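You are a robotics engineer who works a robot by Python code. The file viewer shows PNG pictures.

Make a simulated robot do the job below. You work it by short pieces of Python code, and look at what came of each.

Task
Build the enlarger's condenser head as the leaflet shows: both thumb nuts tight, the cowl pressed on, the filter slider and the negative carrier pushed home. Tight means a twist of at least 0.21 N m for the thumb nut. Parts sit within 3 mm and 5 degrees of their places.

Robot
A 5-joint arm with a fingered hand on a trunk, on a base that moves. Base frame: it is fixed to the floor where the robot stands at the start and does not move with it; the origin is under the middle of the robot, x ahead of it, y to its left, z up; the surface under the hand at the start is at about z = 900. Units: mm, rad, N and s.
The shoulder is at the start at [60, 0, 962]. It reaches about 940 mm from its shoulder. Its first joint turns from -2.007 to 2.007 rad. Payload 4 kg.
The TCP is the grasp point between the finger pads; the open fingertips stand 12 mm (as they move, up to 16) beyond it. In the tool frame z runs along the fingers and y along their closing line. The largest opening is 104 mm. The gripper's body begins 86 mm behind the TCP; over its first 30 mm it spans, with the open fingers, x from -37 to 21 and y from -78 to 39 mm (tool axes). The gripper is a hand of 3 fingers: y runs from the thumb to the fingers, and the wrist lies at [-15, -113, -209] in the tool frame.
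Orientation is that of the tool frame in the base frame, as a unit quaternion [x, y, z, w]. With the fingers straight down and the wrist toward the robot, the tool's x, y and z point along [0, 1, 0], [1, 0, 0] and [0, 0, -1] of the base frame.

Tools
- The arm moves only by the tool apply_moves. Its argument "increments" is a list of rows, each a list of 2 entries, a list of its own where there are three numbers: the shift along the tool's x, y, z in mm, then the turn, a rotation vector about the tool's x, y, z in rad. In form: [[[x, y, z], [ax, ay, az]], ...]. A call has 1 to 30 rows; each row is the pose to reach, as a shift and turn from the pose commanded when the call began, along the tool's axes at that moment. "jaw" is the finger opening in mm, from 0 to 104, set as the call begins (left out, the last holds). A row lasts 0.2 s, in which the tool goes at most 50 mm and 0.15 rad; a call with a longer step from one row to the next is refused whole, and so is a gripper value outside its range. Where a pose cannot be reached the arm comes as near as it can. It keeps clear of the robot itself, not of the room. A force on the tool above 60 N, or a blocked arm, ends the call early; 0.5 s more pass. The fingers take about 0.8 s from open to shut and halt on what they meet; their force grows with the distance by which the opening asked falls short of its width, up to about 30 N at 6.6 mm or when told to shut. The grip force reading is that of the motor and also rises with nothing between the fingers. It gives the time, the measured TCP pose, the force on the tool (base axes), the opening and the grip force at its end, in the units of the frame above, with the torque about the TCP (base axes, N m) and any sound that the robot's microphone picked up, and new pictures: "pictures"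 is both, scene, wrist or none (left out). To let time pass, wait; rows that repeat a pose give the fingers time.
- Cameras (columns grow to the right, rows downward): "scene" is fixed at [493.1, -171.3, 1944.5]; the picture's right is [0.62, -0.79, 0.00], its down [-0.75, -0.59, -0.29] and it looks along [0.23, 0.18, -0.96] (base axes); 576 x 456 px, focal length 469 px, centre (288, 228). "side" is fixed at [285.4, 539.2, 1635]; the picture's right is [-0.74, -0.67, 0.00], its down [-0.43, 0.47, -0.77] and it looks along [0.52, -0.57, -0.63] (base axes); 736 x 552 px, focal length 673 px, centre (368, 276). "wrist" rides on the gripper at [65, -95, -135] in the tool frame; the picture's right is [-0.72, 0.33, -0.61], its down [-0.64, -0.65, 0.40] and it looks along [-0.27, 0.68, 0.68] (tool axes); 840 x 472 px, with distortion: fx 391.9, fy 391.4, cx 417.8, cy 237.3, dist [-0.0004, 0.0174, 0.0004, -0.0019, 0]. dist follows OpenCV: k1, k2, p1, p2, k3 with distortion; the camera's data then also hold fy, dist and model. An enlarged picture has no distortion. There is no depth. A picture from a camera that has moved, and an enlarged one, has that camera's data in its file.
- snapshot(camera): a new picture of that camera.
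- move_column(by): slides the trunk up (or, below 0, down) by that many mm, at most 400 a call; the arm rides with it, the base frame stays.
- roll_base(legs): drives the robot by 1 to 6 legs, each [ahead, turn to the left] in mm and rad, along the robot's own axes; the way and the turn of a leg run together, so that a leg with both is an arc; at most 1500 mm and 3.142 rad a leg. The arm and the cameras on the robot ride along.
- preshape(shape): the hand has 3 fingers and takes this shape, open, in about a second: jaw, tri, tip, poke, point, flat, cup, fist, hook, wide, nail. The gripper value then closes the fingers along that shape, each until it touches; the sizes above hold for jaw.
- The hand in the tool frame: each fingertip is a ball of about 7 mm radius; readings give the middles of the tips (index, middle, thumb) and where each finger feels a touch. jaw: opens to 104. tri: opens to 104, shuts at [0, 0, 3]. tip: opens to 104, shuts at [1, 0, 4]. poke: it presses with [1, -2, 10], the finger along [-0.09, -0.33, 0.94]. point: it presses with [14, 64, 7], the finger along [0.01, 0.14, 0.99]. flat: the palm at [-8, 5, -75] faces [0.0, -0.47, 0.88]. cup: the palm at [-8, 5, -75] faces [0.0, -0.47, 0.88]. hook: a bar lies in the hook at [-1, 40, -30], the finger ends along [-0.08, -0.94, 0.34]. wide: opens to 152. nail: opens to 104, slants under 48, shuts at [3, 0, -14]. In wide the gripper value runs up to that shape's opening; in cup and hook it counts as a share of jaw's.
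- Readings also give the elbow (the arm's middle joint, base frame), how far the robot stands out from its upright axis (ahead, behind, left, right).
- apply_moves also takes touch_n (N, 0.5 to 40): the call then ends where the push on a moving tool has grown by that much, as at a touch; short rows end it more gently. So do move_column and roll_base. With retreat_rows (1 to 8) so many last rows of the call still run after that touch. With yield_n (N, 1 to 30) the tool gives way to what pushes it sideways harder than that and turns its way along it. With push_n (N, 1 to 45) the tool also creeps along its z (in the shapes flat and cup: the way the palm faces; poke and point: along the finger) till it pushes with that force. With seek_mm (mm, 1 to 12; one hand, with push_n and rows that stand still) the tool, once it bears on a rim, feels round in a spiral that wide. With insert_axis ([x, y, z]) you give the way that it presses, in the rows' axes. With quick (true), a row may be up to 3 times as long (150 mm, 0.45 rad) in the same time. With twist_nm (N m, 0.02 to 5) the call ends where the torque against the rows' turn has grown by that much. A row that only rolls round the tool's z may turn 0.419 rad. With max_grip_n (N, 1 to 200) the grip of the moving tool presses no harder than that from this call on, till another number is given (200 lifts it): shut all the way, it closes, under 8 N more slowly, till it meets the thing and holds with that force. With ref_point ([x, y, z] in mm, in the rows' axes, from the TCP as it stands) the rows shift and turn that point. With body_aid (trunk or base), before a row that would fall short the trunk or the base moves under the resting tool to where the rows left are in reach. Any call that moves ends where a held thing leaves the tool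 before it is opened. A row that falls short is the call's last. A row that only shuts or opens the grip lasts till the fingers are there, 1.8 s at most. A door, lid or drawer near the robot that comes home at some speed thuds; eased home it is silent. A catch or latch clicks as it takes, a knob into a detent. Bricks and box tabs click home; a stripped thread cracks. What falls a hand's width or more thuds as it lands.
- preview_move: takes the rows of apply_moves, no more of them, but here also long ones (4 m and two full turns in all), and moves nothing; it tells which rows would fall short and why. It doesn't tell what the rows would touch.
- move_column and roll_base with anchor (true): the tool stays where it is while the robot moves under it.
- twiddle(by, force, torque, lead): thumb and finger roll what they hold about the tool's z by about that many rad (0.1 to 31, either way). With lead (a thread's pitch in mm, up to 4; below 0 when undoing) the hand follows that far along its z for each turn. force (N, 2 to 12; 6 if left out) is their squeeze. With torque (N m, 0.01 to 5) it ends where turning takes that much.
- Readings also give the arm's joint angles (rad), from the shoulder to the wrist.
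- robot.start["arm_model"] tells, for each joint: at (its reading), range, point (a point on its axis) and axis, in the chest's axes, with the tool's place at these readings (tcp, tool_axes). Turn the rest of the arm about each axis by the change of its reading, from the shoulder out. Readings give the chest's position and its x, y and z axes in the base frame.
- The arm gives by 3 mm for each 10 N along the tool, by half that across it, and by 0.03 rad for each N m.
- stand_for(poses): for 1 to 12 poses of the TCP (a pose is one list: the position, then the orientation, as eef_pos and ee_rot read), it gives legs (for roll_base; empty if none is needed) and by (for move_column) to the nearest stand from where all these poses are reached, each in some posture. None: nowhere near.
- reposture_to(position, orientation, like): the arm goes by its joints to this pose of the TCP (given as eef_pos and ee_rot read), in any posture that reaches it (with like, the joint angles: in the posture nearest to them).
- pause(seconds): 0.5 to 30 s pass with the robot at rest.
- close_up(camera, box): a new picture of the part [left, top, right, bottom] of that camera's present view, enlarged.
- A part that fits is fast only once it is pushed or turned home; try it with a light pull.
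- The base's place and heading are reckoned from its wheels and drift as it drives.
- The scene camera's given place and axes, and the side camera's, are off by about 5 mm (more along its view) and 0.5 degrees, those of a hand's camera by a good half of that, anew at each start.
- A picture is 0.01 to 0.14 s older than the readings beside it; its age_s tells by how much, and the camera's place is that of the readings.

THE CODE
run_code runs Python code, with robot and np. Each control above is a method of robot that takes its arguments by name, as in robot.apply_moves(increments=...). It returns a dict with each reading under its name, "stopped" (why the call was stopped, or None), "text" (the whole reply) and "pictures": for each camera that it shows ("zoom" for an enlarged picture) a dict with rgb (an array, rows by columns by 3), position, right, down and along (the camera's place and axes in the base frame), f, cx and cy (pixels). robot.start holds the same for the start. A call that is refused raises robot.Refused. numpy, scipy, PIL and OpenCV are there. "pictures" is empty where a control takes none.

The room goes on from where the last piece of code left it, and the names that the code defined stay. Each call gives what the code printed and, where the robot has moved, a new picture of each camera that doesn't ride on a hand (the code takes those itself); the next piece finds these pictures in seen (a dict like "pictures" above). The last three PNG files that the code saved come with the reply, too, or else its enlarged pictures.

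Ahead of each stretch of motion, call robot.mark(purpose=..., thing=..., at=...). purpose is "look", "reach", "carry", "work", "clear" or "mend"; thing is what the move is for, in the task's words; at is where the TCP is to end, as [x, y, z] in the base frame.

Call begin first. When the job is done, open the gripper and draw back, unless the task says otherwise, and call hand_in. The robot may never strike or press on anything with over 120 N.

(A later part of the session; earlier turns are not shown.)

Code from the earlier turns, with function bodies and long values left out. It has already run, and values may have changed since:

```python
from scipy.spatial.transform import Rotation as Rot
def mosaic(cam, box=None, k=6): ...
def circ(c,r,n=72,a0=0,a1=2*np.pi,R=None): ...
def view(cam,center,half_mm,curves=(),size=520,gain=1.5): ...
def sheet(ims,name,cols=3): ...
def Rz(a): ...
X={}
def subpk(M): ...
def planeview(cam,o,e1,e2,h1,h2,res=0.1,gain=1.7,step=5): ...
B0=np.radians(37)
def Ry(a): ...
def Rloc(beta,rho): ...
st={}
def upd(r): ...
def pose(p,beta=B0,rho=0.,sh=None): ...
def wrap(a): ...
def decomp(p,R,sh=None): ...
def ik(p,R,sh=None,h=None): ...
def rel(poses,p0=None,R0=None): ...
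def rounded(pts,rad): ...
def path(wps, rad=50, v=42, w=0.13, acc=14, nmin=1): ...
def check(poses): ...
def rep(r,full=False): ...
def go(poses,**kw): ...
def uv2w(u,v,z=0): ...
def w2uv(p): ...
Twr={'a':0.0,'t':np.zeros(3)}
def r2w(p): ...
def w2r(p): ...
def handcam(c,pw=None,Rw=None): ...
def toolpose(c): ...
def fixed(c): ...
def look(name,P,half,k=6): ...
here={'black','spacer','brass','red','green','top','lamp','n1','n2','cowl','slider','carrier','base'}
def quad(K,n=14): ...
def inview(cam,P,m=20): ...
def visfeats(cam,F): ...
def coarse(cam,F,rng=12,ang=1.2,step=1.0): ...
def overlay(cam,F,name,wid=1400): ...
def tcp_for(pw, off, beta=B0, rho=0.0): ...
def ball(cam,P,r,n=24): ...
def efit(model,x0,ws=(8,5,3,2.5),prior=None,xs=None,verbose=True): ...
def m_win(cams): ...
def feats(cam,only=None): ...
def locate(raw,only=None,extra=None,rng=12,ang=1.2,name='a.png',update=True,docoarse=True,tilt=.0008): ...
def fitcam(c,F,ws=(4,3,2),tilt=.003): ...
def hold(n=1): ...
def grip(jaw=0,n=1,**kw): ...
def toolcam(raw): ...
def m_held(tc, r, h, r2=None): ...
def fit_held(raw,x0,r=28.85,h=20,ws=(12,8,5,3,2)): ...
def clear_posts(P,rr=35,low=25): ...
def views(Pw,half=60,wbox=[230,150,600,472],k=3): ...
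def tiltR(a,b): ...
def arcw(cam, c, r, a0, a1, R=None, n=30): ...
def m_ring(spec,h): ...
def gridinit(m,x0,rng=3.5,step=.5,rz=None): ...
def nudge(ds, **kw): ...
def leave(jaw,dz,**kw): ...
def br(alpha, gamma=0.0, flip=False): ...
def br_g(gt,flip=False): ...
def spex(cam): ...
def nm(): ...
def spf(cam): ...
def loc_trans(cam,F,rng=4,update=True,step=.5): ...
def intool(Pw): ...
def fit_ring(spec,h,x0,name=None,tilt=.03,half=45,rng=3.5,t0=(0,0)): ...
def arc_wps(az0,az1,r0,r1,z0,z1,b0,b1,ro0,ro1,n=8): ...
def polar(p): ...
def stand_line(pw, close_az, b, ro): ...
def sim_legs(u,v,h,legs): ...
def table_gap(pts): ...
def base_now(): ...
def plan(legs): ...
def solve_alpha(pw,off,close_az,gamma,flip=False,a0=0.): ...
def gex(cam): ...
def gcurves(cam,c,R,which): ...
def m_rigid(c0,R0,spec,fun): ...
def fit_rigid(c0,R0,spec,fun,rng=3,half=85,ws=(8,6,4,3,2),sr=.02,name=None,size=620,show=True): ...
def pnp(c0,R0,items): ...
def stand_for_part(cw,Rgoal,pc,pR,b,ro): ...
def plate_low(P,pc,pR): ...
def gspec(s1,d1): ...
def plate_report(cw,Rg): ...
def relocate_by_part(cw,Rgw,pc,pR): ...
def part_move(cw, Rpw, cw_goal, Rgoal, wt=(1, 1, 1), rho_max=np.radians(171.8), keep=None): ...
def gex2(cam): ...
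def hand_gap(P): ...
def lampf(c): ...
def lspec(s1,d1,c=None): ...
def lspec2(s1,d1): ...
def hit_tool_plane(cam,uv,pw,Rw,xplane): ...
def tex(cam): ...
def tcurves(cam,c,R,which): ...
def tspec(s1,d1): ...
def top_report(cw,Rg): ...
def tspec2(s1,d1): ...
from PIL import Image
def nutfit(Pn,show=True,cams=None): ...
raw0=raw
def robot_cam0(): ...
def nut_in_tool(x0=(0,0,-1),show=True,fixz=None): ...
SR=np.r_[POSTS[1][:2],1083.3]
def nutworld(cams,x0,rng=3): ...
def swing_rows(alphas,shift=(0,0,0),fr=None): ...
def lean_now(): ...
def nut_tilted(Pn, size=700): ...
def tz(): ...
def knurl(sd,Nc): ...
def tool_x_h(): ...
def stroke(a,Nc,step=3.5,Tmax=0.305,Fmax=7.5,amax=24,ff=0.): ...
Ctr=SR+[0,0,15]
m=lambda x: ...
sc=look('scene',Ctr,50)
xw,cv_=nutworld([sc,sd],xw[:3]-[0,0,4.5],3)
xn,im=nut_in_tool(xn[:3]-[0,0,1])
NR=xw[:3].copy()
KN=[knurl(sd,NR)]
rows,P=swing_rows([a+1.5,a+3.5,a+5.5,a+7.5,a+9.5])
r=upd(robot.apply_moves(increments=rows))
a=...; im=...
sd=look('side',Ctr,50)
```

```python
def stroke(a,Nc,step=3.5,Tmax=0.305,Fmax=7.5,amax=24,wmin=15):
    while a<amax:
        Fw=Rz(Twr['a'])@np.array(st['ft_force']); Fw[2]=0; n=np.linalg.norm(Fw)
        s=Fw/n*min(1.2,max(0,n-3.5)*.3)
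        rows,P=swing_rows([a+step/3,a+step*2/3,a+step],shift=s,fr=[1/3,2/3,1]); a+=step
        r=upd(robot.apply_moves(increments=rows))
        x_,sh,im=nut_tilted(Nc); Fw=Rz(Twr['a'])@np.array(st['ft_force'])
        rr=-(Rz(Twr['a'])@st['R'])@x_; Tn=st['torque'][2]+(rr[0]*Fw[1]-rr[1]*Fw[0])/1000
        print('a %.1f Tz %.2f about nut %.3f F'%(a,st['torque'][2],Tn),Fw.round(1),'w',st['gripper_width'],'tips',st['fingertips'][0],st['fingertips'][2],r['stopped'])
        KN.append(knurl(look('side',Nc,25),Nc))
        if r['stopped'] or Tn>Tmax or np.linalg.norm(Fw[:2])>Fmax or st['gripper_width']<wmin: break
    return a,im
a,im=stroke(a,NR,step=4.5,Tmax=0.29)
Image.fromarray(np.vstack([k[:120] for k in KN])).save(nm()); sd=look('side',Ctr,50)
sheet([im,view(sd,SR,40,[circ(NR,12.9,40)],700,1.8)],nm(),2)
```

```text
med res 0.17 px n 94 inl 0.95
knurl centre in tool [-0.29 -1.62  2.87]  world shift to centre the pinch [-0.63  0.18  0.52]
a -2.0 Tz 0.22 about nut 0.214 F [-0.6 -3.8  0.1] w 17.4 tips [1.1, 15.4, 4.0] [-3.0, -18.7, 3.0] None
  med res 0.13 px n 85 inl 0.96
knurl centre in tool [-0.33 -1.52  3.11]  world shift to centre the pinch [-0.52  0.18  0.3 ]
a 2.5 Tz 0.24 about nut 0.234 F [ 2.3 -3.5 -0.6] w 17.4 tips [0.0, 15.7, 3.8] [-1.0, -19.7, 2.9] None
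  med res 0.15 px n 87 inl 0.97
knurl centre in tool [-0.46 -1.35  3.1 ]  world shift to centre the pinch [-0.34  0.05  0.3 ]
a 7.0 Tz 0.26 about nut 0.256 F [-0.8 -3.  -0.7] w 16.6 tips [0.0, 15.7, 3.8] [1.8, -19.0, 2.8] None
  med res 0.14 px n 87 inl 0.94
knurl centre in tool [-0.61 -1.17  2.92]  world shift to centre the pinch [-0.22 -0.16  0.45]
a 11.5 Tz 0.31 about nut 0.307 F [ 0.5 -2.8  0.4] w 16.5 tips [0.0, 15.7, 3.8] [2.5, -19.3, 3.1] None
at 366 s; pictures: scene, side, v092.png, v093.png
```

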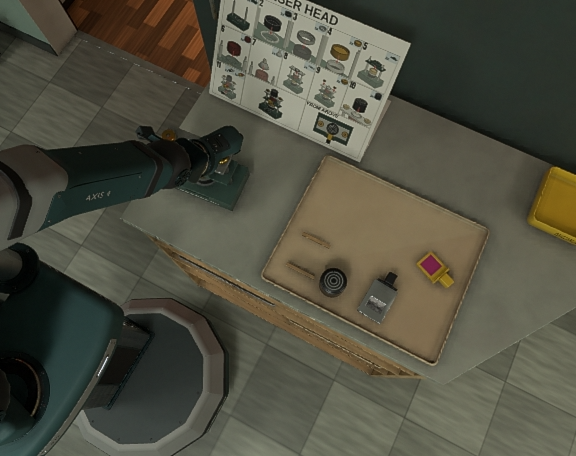

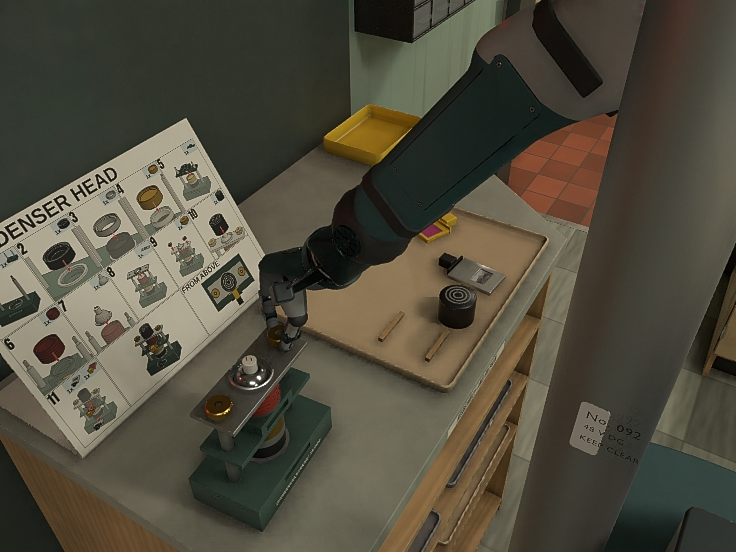

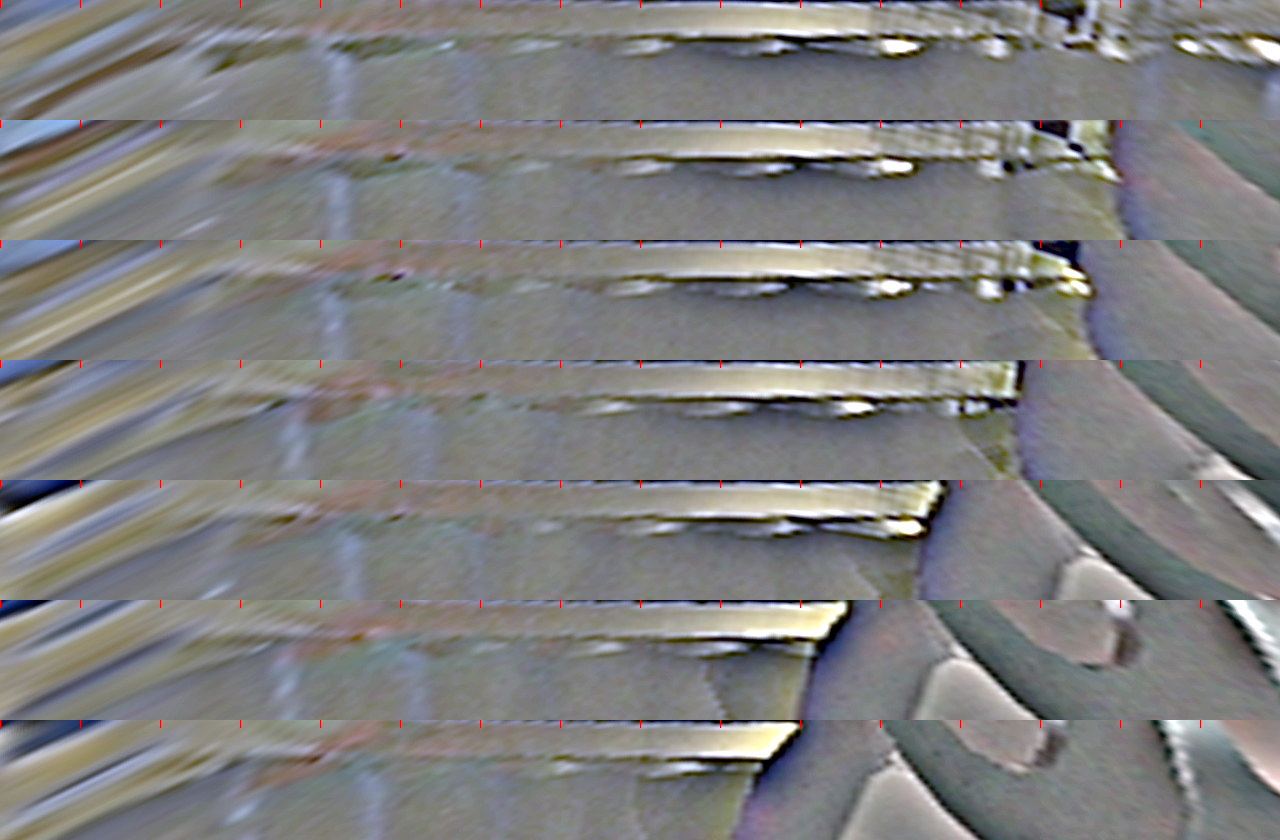

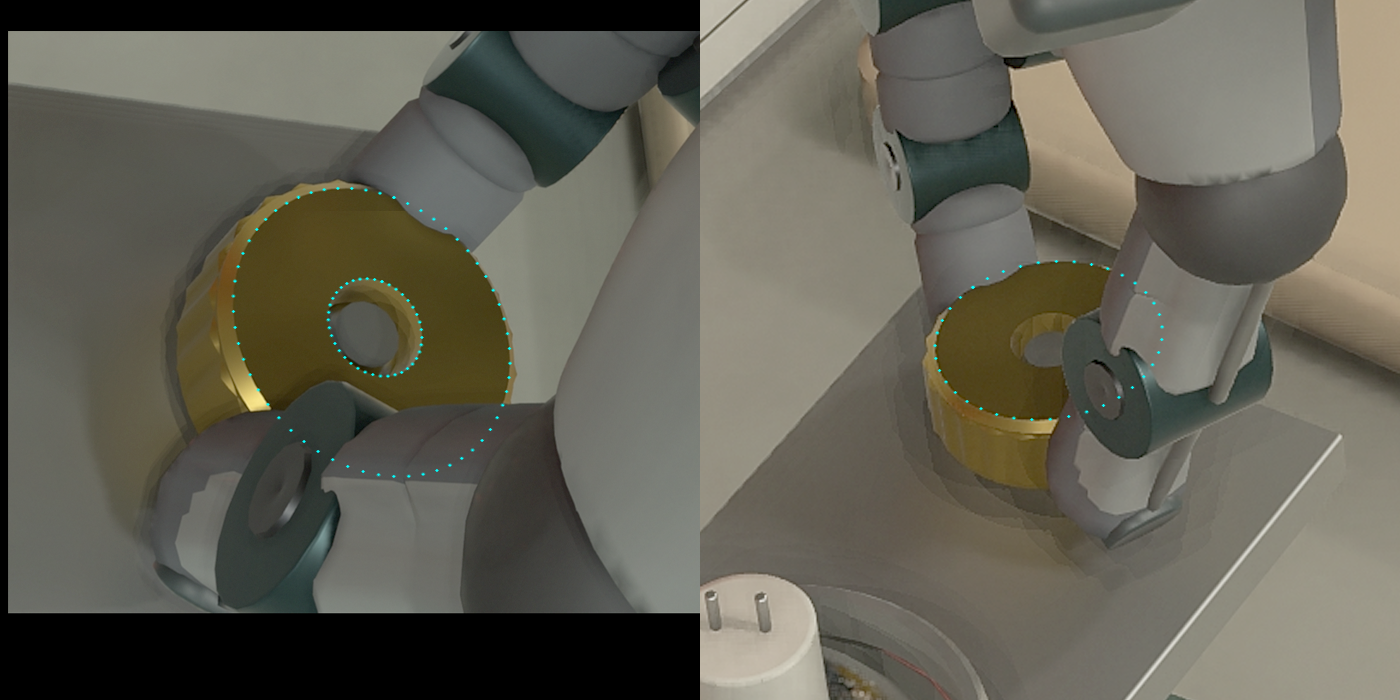

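```python
robot.mark(purpose='clear',thing='thumb nut',at=(st['p']+[0,0,50]).round(1).tolist())
P=hold(2)+path([np.r_[st['p']+[0,0,50],B0,0]],v=46,acc=16); assert check(P); go(P,jaw=48)
CO=np.array([706.55,-135,956.])
tg=tcp_for(CO-[0,0,13],[-2.2,-1,3.6])
robot.mark(purpose='reach',thing='cowl',at=tg.round(1).tolist())
r=upd(robot.preshape(shape='jaw')); rep(r)
P=path([np.r_[w2r([738,100,1135]),B0,0],np.r_[tg+[0,0,100],B0,0],np.r_[tg+[0,0,48],B0,0]],rad=60,v=46,acc=14)
assert check(P); print(np.array([r2w(p) for p,_ in P]).round(0)); go(P,jaw=76)
raw=mosaic('wrist',None,3)
c=locate(raw,only={'cowl','slider','carrier'},name=nm())
print('cowl top in tool',intool(CO))
print(X['cowl'] if 'cowl' in X else X.keys())
```

```text
rows 7 ok jmin [-1.42  0.36  1.96 -0.02 -0.  ] jmax [-1.4   0.45  2.03  0.18  0.32] dmax 450
t 369.0 p [ 775.8  200.8 1132.9] az/beta/rho/off [ 4.36 36.69  0.74  0.07] F [-0.6, -0.8, 0.5] T [0.03, 0.02, 0.0] w 47.5 g 0.0 stopped None
    fingertips: [[-0.1, 31.3, 3.8], [-9.5, -3.6, -47.7], [-0.1, -32.0, 2.4]]
    joints allow a turn about the tool's z of: [0.0, 0.0]
t 369.9 p [ 775.8  200.9 1132.7] az/beta/rho/off [ 4.44 36.85  0.7  -0.11] F [-0.8, -0.7, 0.0] T [-0.05, 0.02, 0.02] w 100.0 g 0.1 stopped None
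    fingertips: [[5.9, 57.4, 3.2], [-11.9, 51.8, 4.1], [-0.3, -59.4, 2.1]]
rows 11 ok jmin [-1.39  0.35  1.83 -0.06 -0.  ] jmax [-0.86  0.73  1.98  0.18  0.01] dmax 483
[[ 745.  171. 1135.]
 [ 742.  145. 1135.]
 [ 738.  106. 1131.]
 [ 733.   64. 1121.]
 [ 728.   24. 1106.]
 [ 723.  -16. 1091.]
 [ 718.  -56. 1076.]
 [ 713.  -96. 1059.]
 [ 710. -124. 1032.]
 [ 709. -133. 1008.]
 [ 709. -134.  995.]]
t 372.6 p [ 755.7 -116.4  991.7] az/beta/rho/off [-27.36  36.8    0.25  -0.04] F [0.5, -0.5, -0.6] T [0.04, -0.01, -0.02] w 74.7 g 0.1 stopped None
    fingertips: [[5.6, 45.7, 4.4], [-11.8, 45.0, 4.1], [-0.3, -45.7, 2.8]]
    joints allow a turn about the tool's z of: [0.0, 0.0]
  coarse score 3.43 (median 2.31) a 1.20 d 1.0 1.0 -2.0
  med res 0.16 px n 67 inl 0.96
  tool in world [ 708.74 -129.93  995.7 ] minus predicted [1.77 1.46 1.92] rot world/robot deg [-0.   -0.01 -4.83]
cowl top in tool [-5.54  1.01 39.68]
dict_keys(['black', 'spacer', 'brass', 'red', 'base', 'top', 'green', 'neck', 'lampfl', 'collar', 'gcol', 'cowlb', 'swin', 'cwin', 'spin'])
at 373 s; pictures: scene, side, v094.png
```

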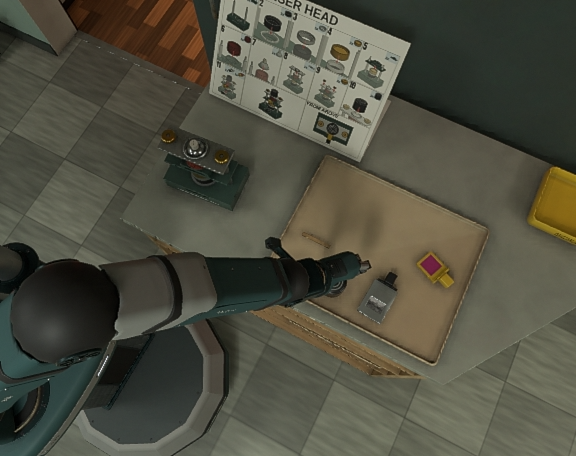

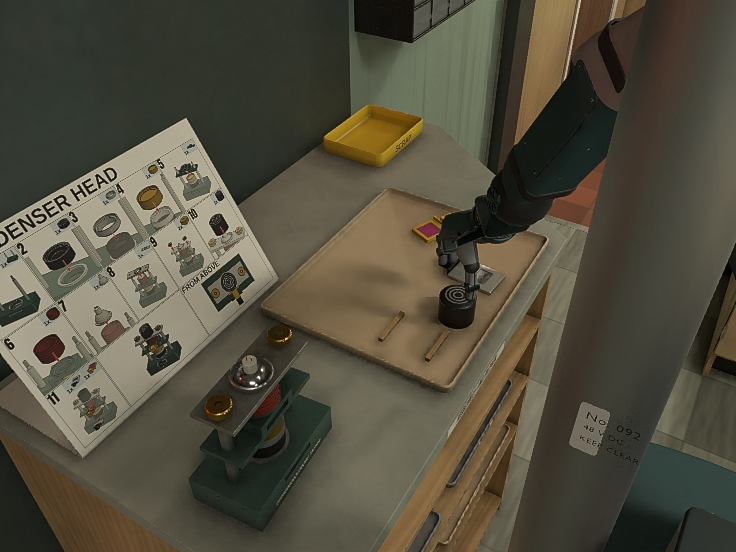

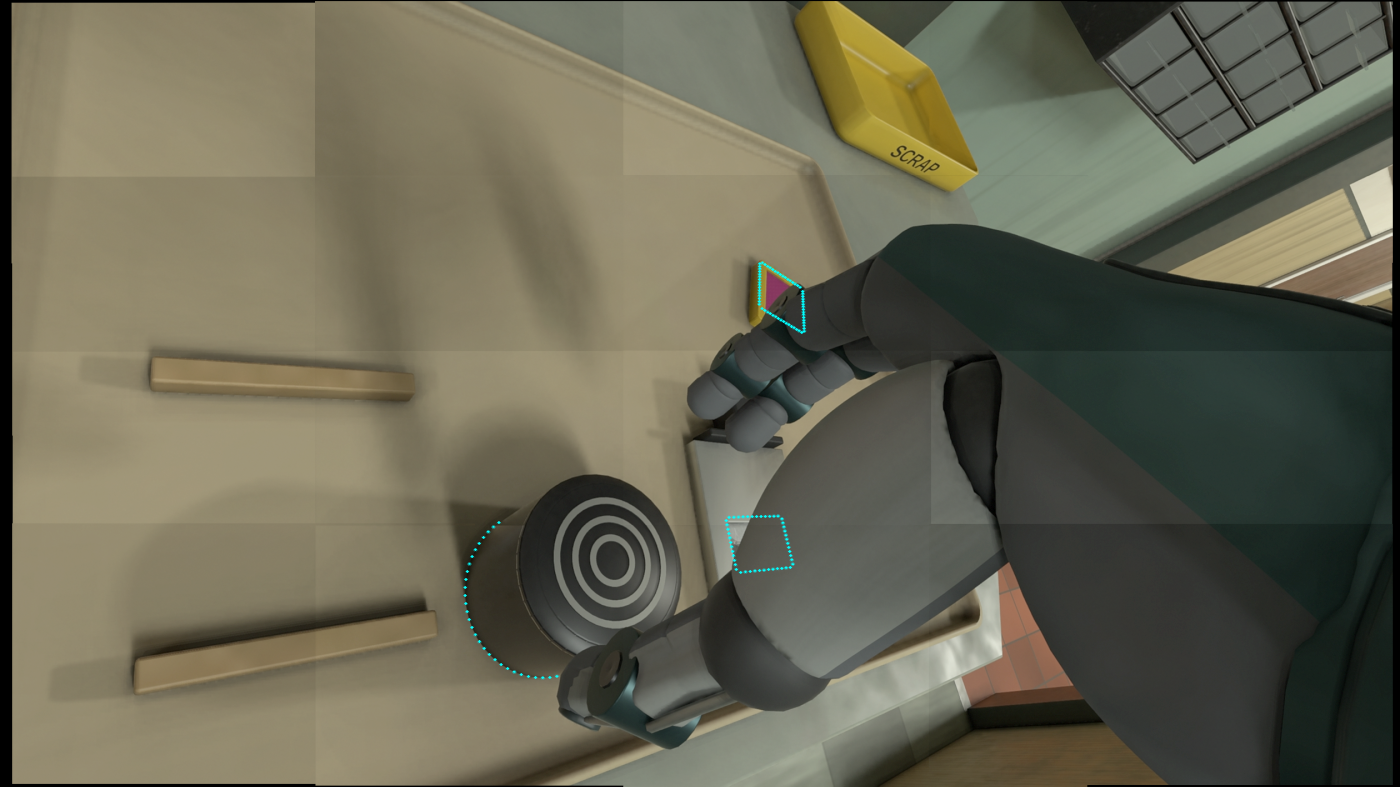

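```python
Twr['a']=np.radians(-3.35); Twr['t']=np.array([708.74,-129.93,995.7])-Rz(Twr['a'])@st['p']
print(X['cowlb'])
cw=handcam(mosaic('wrist',[265,270,420,420],6)); sd=look('side',CO-[0,0,20],50)
m=lambda x:[(cw,arcw(cw,np.r_[CO[:2],910.7]+x[:3],29,-75,55))]
x=gridinit(m,[0,0,0],4); x=efit(m,x,ws=(8,5,3),prior=lambda x:[x[2]*.3]); print(x)
im1=planeview(cw,np.r_[CO[:2]+x[:2],956+x[2]],[1,0,0],[0,1,0],(-35,35),(-35,35),.1)
im2=planeview(sd,CO,[1,0,0],[0,1,0],(-35,35),(-35,35),.1)
sheet([im1,im2],nm(),2)
sheet([view(cw,CO-[0,0,20],48,[P for _,P in m(x)],700,2),view(sd,CO-[0,0,20],48,[circ(CO,29,40)],700,2)],nm(),2)
```

```text
[ 706.59 -135.03  910.65   28.9 ]
  med res 0.18 px n 30 inl 0.93
[ 0.49 -0.83 -1.84]
at 373 s; pictures: v095.png, v096.png
```

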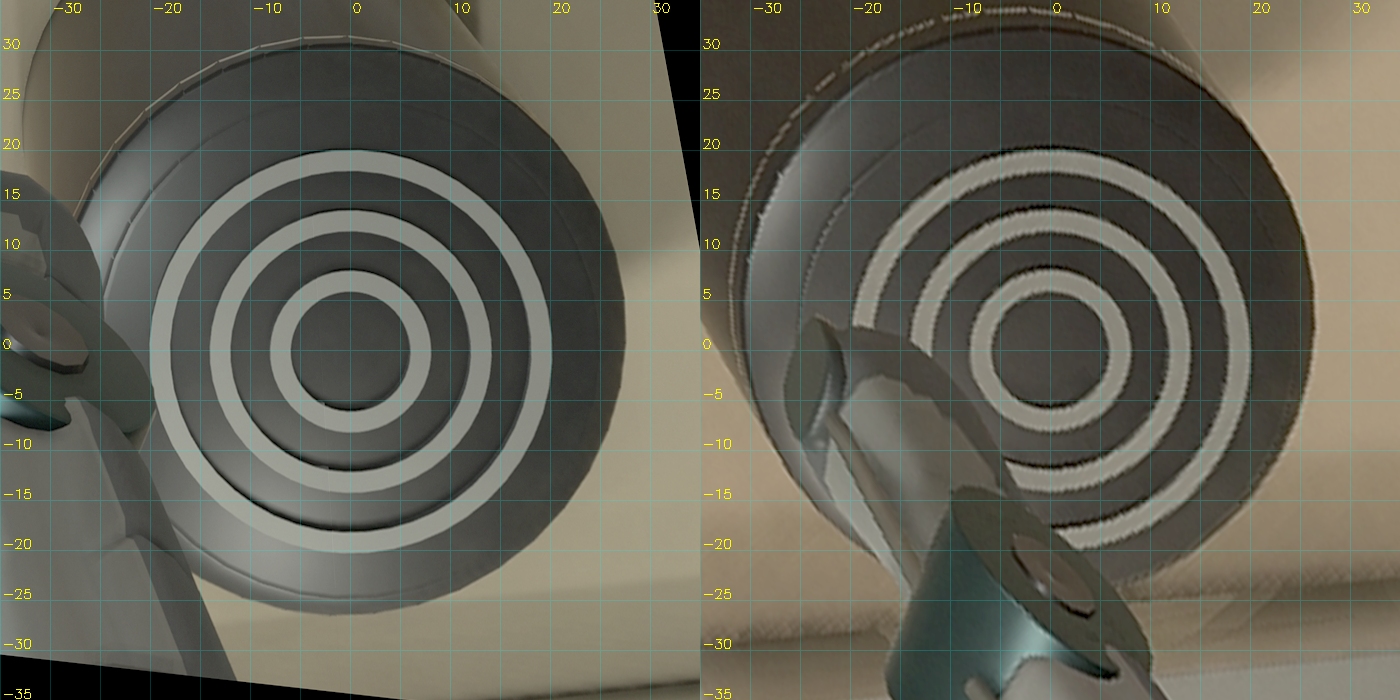

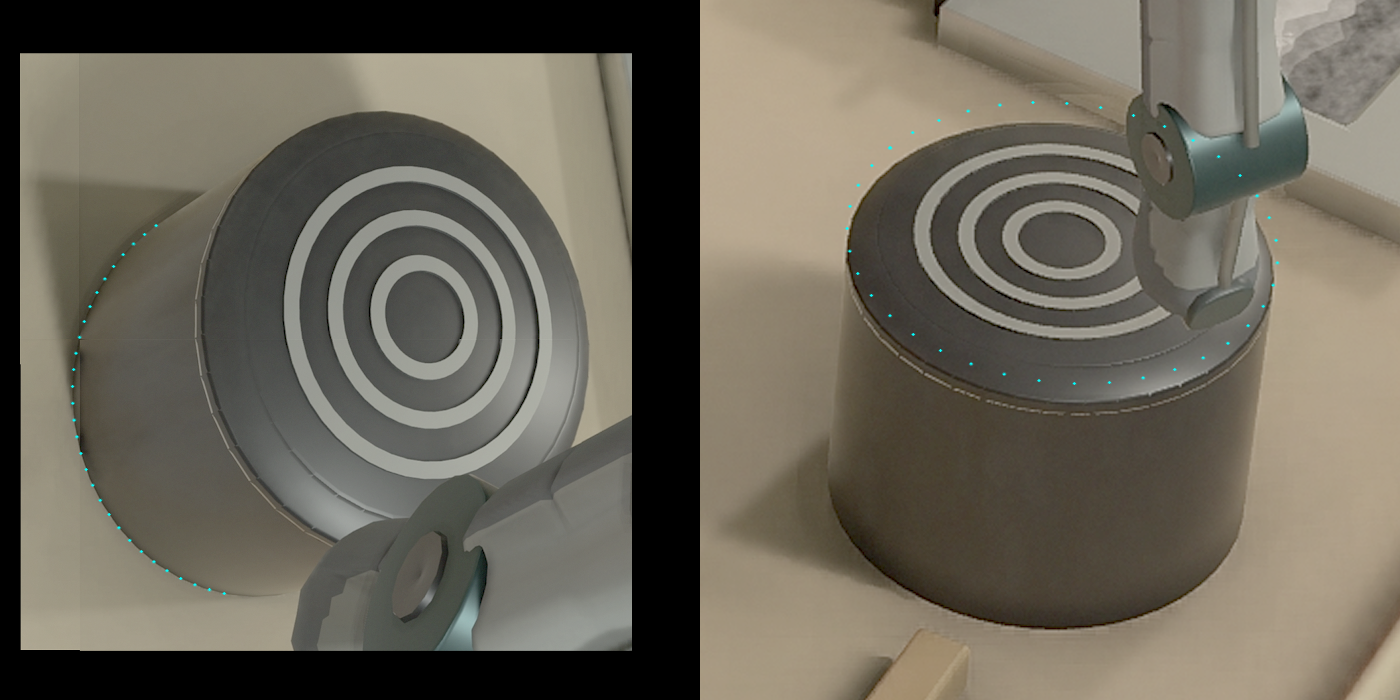

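```python
Twr['t']=Twr['t']-x[:3]
goal=tcp_for(CO-[0,0,17],[-2.2,-1,3.6]); d=r2w(goal)-r2w(st['p']); print(d)
nudge([[d[0]*.6,d[1]*.6,d[2]*.2],[d[0],d[1],d[2]*.5],[d[0],d[1],d[2]*.8],[d[0],d[1],d[2]]],touch_n=3)
def cowl_cur(x,rs=(6,8,12,14,18,20)):
    R=Rot.from_rotvec([x[3],x[4],0]).as_matrix(); return [circ(x[:3],r_,int(20+2*r_),R=R) for r_ in rs]
def cowl_in_tool(x0,rng=3):
    uv=toolcam(raw0).proj(np.array(x0[:3],float))*(391.9/raw0.f)
    ct=toolcam(mosaic('wrist',[uv[0]-130,uv[1]-90,uv[0]+90,uv[1]+110],6))
    m=lambda x:[(ct,P) for P in cowl_cur(x)]
    x1=gridinit(m,list(x0[:3])+[0,0],rng); x=efit(m,x1,ws=(8,6,4,3),prior=lambda x:np.r_[(x[:3]-x1[:3])*.1,x[3:]/.3],xs=[1,1,1,.03,.03])
    print('cowl top in tool',x[:3],'tilt',np.degrees(x[3:])); return x,view(ct,x[:3]+[0,0,15],45,cowl_cur(x),700,2)
xc,im=cowl_in_tool(intool(CO)); sheet([im],nm(),1)
```

```text
[  0.29  -4.53 -54.94]
t 375.1 p [ 757.1 -121.9  937.2] az/beta/rho/off [-27.68  36.57  -0.2   -0.19] F [0.5, 0.2, 0.1] T [0.01, 0.02, 0.01] w 74.7 g 0.0 stopped None
    fingertips: [[5.6, 45.7, 4.4], [-11.8, 45.0, 4.1], [-0.3, -45.7, 2.8]]
    joints allow a turn about the tool's z of: [0.0, 0.0]
  med res 0.32 px n 239 inl 0.99
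cowl top in tool [ -0.28  -2.53 -13.71] tilt [-0.5   0.03]
at 375 s; pictures: scene, side, v097.png
```

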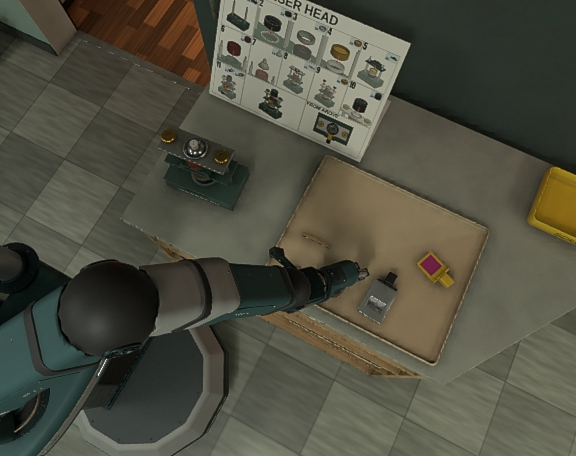

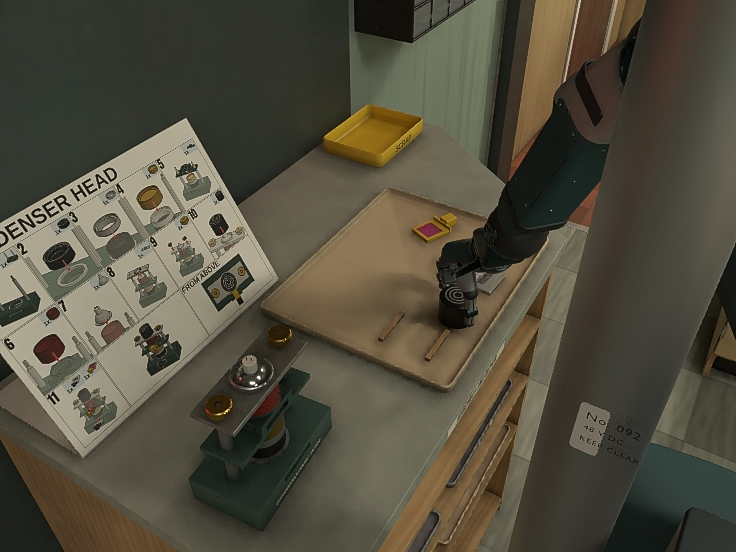

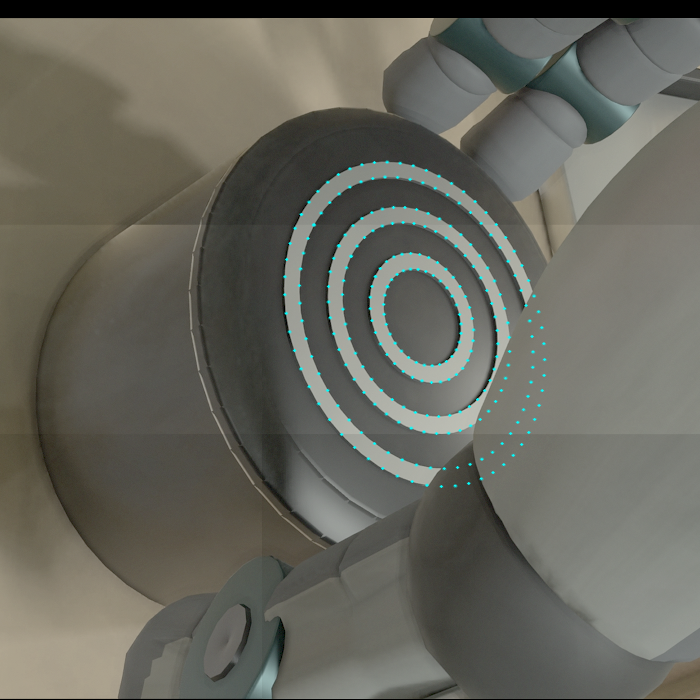

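```python
grip(0,1,max_grip_n=24); assert 48<st['gripper_width']<62
xc,im=cowl_in_tool(xc); here.discard('cowl'); HC=45.3
TWc=np.array([728.73,245.64,1069.8])
tg=tcp_for(TWc+[0,0,HC],xc[:3])
robot.mark(purpose='carry',thing='cowl',at=tg.round(1).tolist())
hv=tg+[0,0,39]
P=path([np.r_[st['p']+[0,0,130],B0,0],np.r_[w2r([728,110,1160]),B0,0],np.r_[hv+[0,0,22],B0,0],np.r_[hv,B0,0]],rad=70,v=44,acc=12)
assert check(P); clear_posts(P,36,35); print(np.array([r2w(p) for p,_ in P]).round(0))
go(P)
xc,im=cowl_in_tool(xc); Cw=r2w(st['p']+st['R']@xc[:3]); print(Cw)
sc=look('scene',TWc+[0,0,45],70); sd=look('side',TWc+[0,0,45],70)
sheet([view(sc,TWc+[0,0,50],60,cowl_cur(np.r_[Cw,0,0],(20,))+[circ(Cw-[0,0,HC],28.9,50)],700,2),view(sd,TWc+[0,0,45],60,cowl_cur(np.r_[Cw,0,0],(20,))+[circ(Cw-[0,0,HC],28.9,50)],700,2)],nm(),2); sheet([im],nm(),1)
```

```text
t 376.6 p [ 756.7 -121.9  937.1] az/beta/rho/off [-27.69  36.57  -0.21  -0.19] F [-0.7, -0.2, 0.4] T [0.02, 0.01, 0.02] w 50.3 g 23.9 stopped None
    mean force: [-0.05, 0.1, 0.05]
    fingertips: [[5.4, 31.4, 4.1], [-10.8, 29.1, 3.5], [-0.1, -36.5, 2.9]]
    touch: [[4.8, 26.7, 3.9], [-8.8, 25.7, 3.8], [-0.5, -30.6, 2.8]]
    joints allow a turn about the tool's z of: [0.0, 0.0]
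  med res 0.32 px n 242 inl 0.99
cowl top in tool [  0.03  -1.91 -13.99] tilt [-0.28 -0.03]
rows 15 ok jmin [-1.53  0.28  1.8  -0.13 -0.  ] jmax [-0.85  0.83  2.01  0.22  0.  ] dmax 490
post clearance 27
[[ 709. -135.  954.]
 [ 709. -135.  977.]
 [ 709. -134. 1012.]
 [ 710. -124. 1052.]
 [ 712.  -96. 1083.]
 [ 715.  -58. 1100.]
 [ 718.  -18. 1114.]
 [ 721.   22. 1129.]
 [ 724.   61. 1142.]
 [ 727.  102. 1153.]
 [ 728.  144. 1159.]
 [ 729.  186. 1161.]
 [ 730.  220. 1158.]
 [ 731.  241. 1150.]
 [ 731.  246. 1140.]]
t 380.1 p [ 755.5  255.1 1133.6] az/beta/rho/off [10.52 37.23 -0.21  0.03] F [-0.3, -0.2, -0.7] T [0.0, -0.03, 0.01] w 45.0 g 23.6 stopped None
    fingertips: [[6.8, 30.4, 4.2], [-10.3, 28.4, 4.3], [0.6, -36.0, 2.0]]
    touch: [[4.7, 26.4, 3.7], [-9.0, 24.3, 4.5], [0.1, -30.7, 3.3]]
    joints allow a turn about the tool's z of: [0.0, 0.0]
  med res 0.20 px n 246 inl 0.98
cowl top in tool [  0.62  -1.78 -13.52] tilt [-0.39 -1.07]
[ 727.85  242.18 1152.95]
at 380 s; pictures: scene, side, v098.png, v099.png
```

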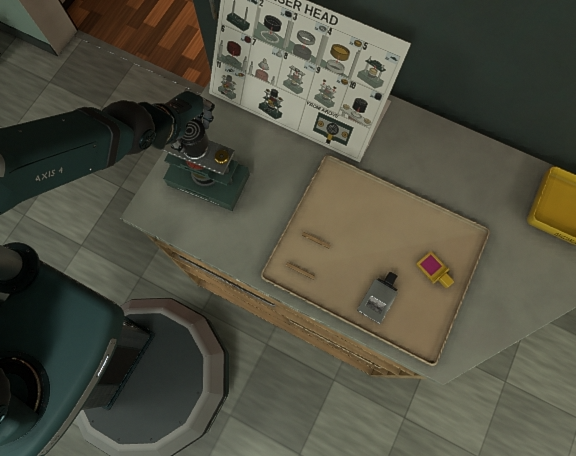

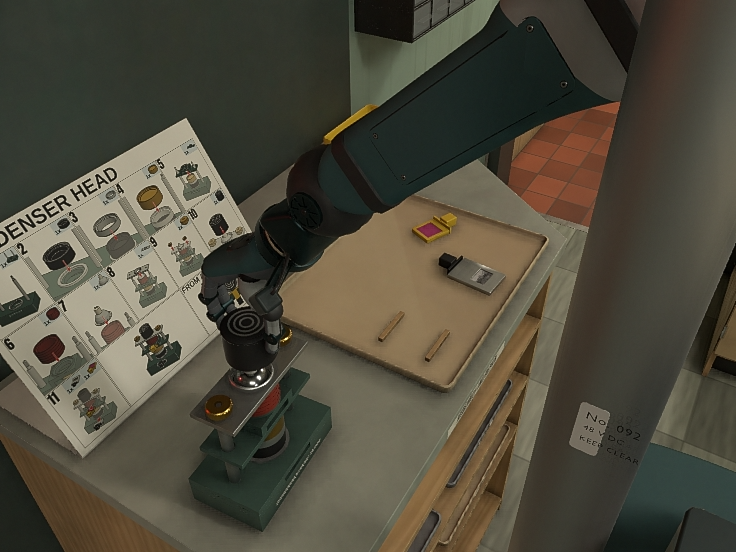

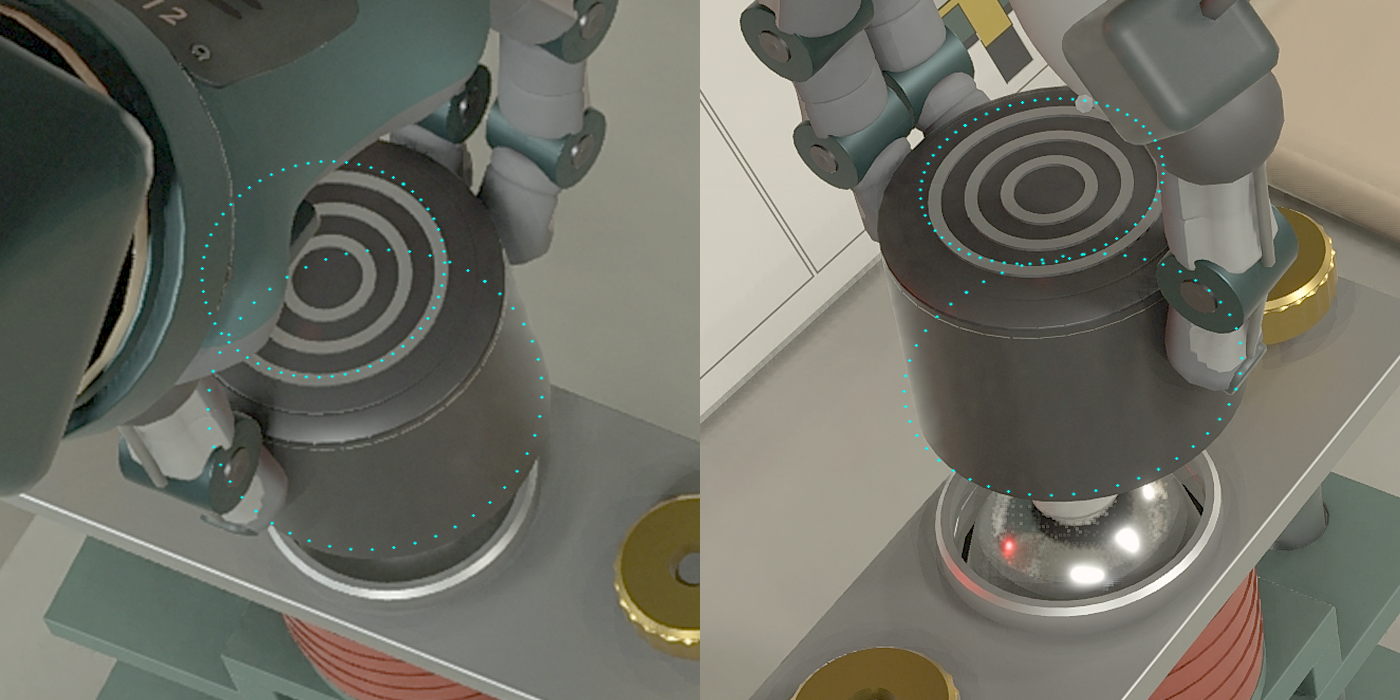

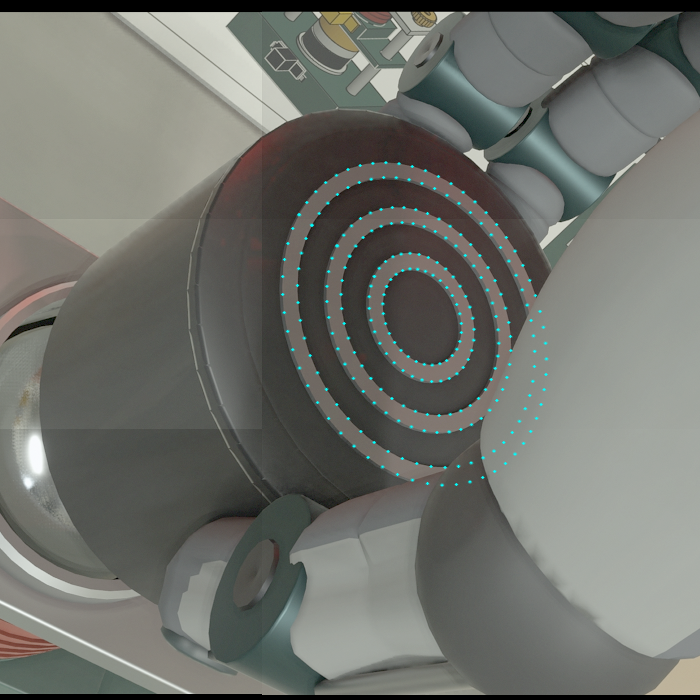

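```python
def cowl_world(x0,rng=4,init=True):
    def m(x):
        R=Rot.from_rotvec([x[3],x[4],0]).as_matrix(); o=[(cc,P) for cc in (sc,sd) for P in cowl_cur(x)]
        b=x[:3]-HC*R[:,2]
        return o+[(sd,arcw(sd,b,28.9,-70,50,R)),(sc,arcw(sc,b,28.9,-20,70,R))]
    x1=gridinit(m,list(x0[:3])+[0,0],rng) if init else np.array(x0)
    x=efit(m,x1,ws=(4,3,2.5,2),prior=lambda x:np.r_[(x[:3]-x1[:3])*.05,x[3:]/.3],xs=[1,1,1,.03,.03])
    R=Rot.from_rotvec([x[3],x[4],0]).as_matrix(); print('cowl top',x[:3],'tilt',np.degrees(x[3:]),'bottom',x[:3]-HC*R[:,2])
    return x,R,m(x)
xq,Rq,mm=cowl_world(Cw)
print(X['collar'])
mc=lambda x:[(sd,arcw(sd,x[:3],r_,-100,100)) for r_ in (22.47,)]+[(sc,arcw(sc,x[:3],22.47,-40,55))]
xcol=efit(mc,TWc+[0,0,6.3],ws=(4,3,2),prior=lambda x:[(x[2]-1076.1)*1]); print('collar',xcol)
sheet([view(cc,TWc+[0,0,45],60,[P for c_,P in mm+mc(xcol) if c_ is cc],700,2) for cc in (sc,sd)],nm(),2)
```

```text
med res 0.35 px n 543 inl 0.83
cowl top [ 727.36  241.54 1150.73] tilt [-1.2  -0.32] bottom [ 727.61  240.59 1105.44]
[726.29 -54.22 931.36  22.49]
  med res 0.11 px n 60 inl 0.98
collar [ 728.22  245.6  1076.41]
at 380 s; pictures: v100.png
```

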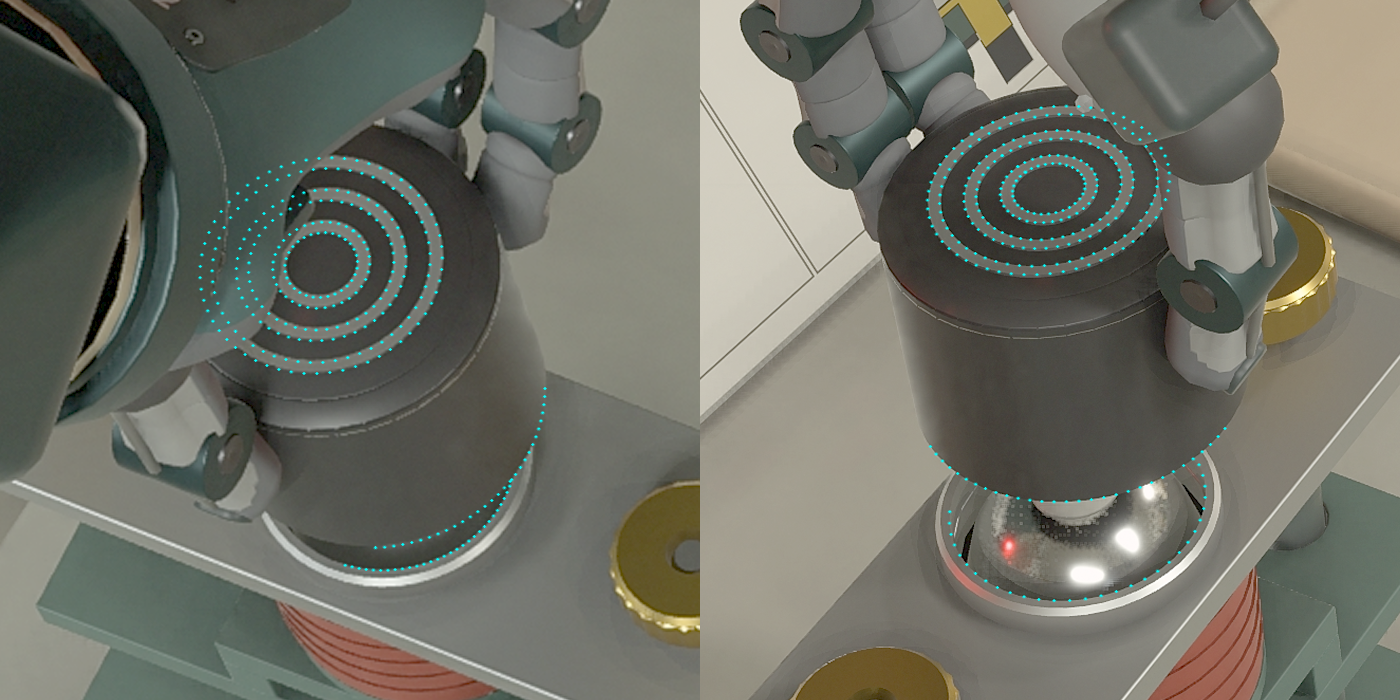

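```python
bot=xq[:3]-HC*Rq[:,2]; Twr['t']=Twr['t']+xq[:3]-Cw
d=part_move(bot,Rq,np.r_[xcol[:2],1078.5],np.eye(3),wt=(1,1,1e-3))
nudge([np.r_[d[:2]*.7,d[2]*.2,d[3:]*.7],np.r_[d[:2],d[2]*.5,d[3:]],np.r_[d[:2],d[2]*.8,d[3:]],d],touch_n=3)
Cw=r2w(st['p']+st['R']@xc[:3]); sc=look('scene',TWc+[0,0,30],60); sd=look('side',TWc+[0,0,30],60)
xq,Rq,mm=cowl_world(Cw,3)
sheet([view(cc,TWc+[0,0,30],50,[P for c_,P in mm if c_ is cc],700,2) for cc in (sc,sd)],nm(),2)
```

```text
move [  0.79   4.29 -26.94] [-0.15  2.04] left (part axes, deg) [-0.   -0.   -1.32]
t 381.6 p [ 758.   261.1 1107. ] az/beta/rho/off [10.92 37.13  1.99  0.12] F [-0.4, 0.6, -1.0] T [0.0, 0.05, -0.02] w 44.3 g 24.3 stopped None
    fingertips: [[6.8, 30.4, 4.2], [-10.3, 28.4, 4.3], [-0.6, -34.6, 2.7]]
    touch: [[5.2, 26.3, 4.6], [-8.4, 25.8, 3.4], [0.2, -31.2, 3.1]]
    joints allow a turn about the tool's z of: [0.0, 0.0]
  med res 0.23 px n 526 inl 0.94
cowl top [ 729.84  246.74 1124.23] tilt [0.19 0.25] bottom [ 729.64  246.89 1078.93]
at 382 s; pictures: scene, side, v101.png
```

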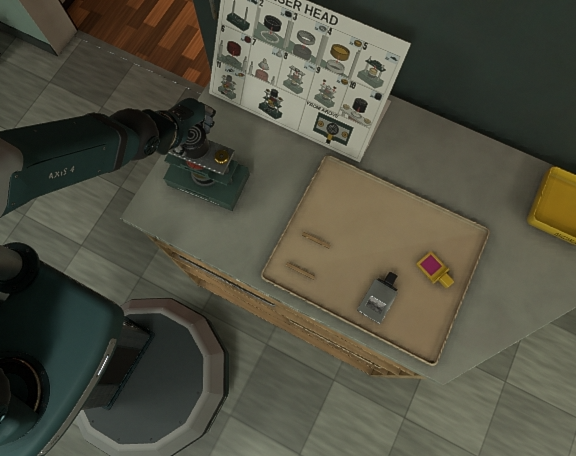

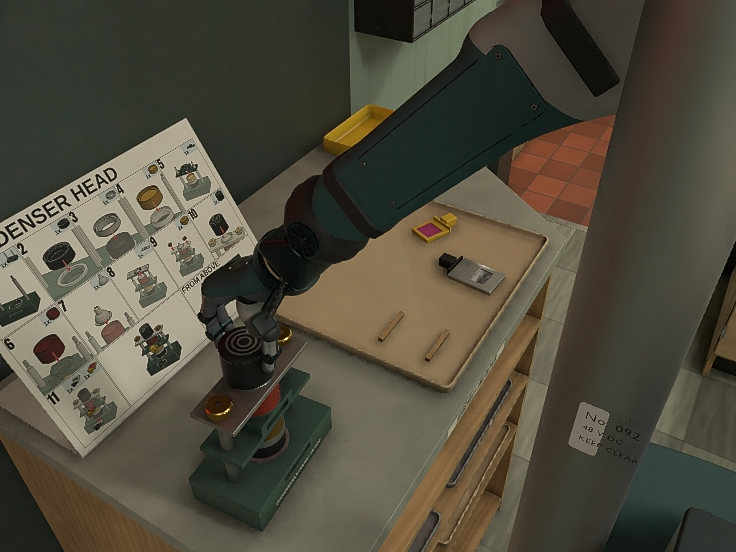

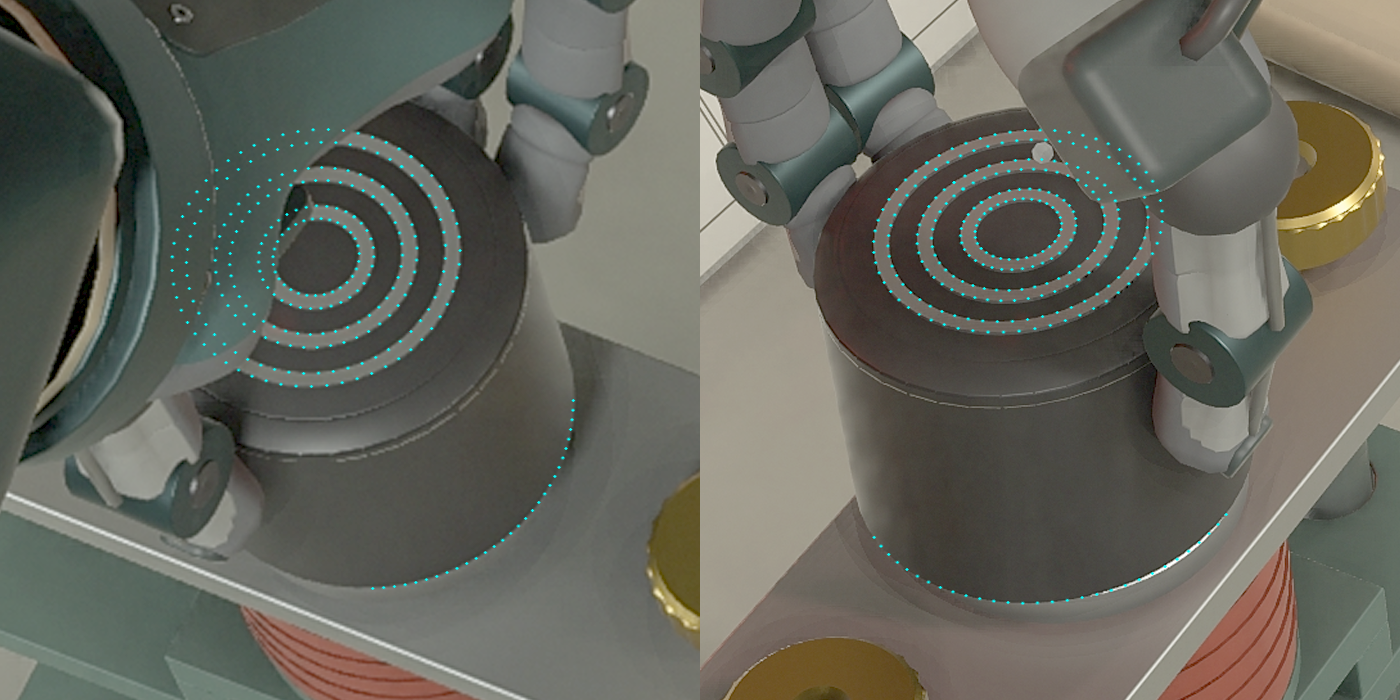

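```python
dx,dy=-1.35,-1.25
nudge([[dx,dy,-.5],[dx,dy,-2],[dx,dy,-3.5],[dx,dy,-5],[dx,dy,-6.5],[dx,dy,-8],[dx,dy,-9.5],[dx,dy,-11],[dx,dy,-12.5]],touch_n=4)
Cw=xq[:3]+[dx,dy,0]; Cw[2]=r2w(st['p']+st['R']@xc[:3])[2]; sc=look('scene',TWc+[0,0,30],60); sd=look('side',TWc+[0,0,30],60)
xq,Rq,mm=cowl_world(Cw,3)
sheet([view(cc,TWc+[0,0,30],50,[P for c_,P in mm if c_ is cc],700,2) for cc in (sc,sd)],nm(),2)
```

```text
t 383.8 p [ 756.6  260.1 1099.6] az/beta/rho/off [10.89 37.2   1.9   0.07] F [-1.0, -1.2, 1.6] T [-0.01, -0.02, -0.03] w 44.1 g 23.5 stopped stopped in row 9: the force on the tool changed by as much as was asked; the commanded pose now lies on the row's line, as far along as the tool got
    fingertips: [[6.8, 30.4, 4.2], [-10.3, 28.4, 4.3], [-0.6, -34.6, 2.7]]
    touch: [[5.0, 26.6, 3.8], [-9.2, 25.4, 4.0], [-0.8, -31.3, 2.5]]
    joints allow a turn about the tool's z of: [0.0, 0.0]
    heard: snap
    stopped in row 9: the force on the tool changed by as much as was asked; the commanded pose now lies on the row's line, as far along as the tool got
  med res 0.23 px n 516 inl 0.95
cowl top [ 728.14  245.67 1116.06] tilt [-0.16  0.18] bottom [ 728.    245.54 1070.76]
at 384 s; pictures: scene, side, v102.png
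```

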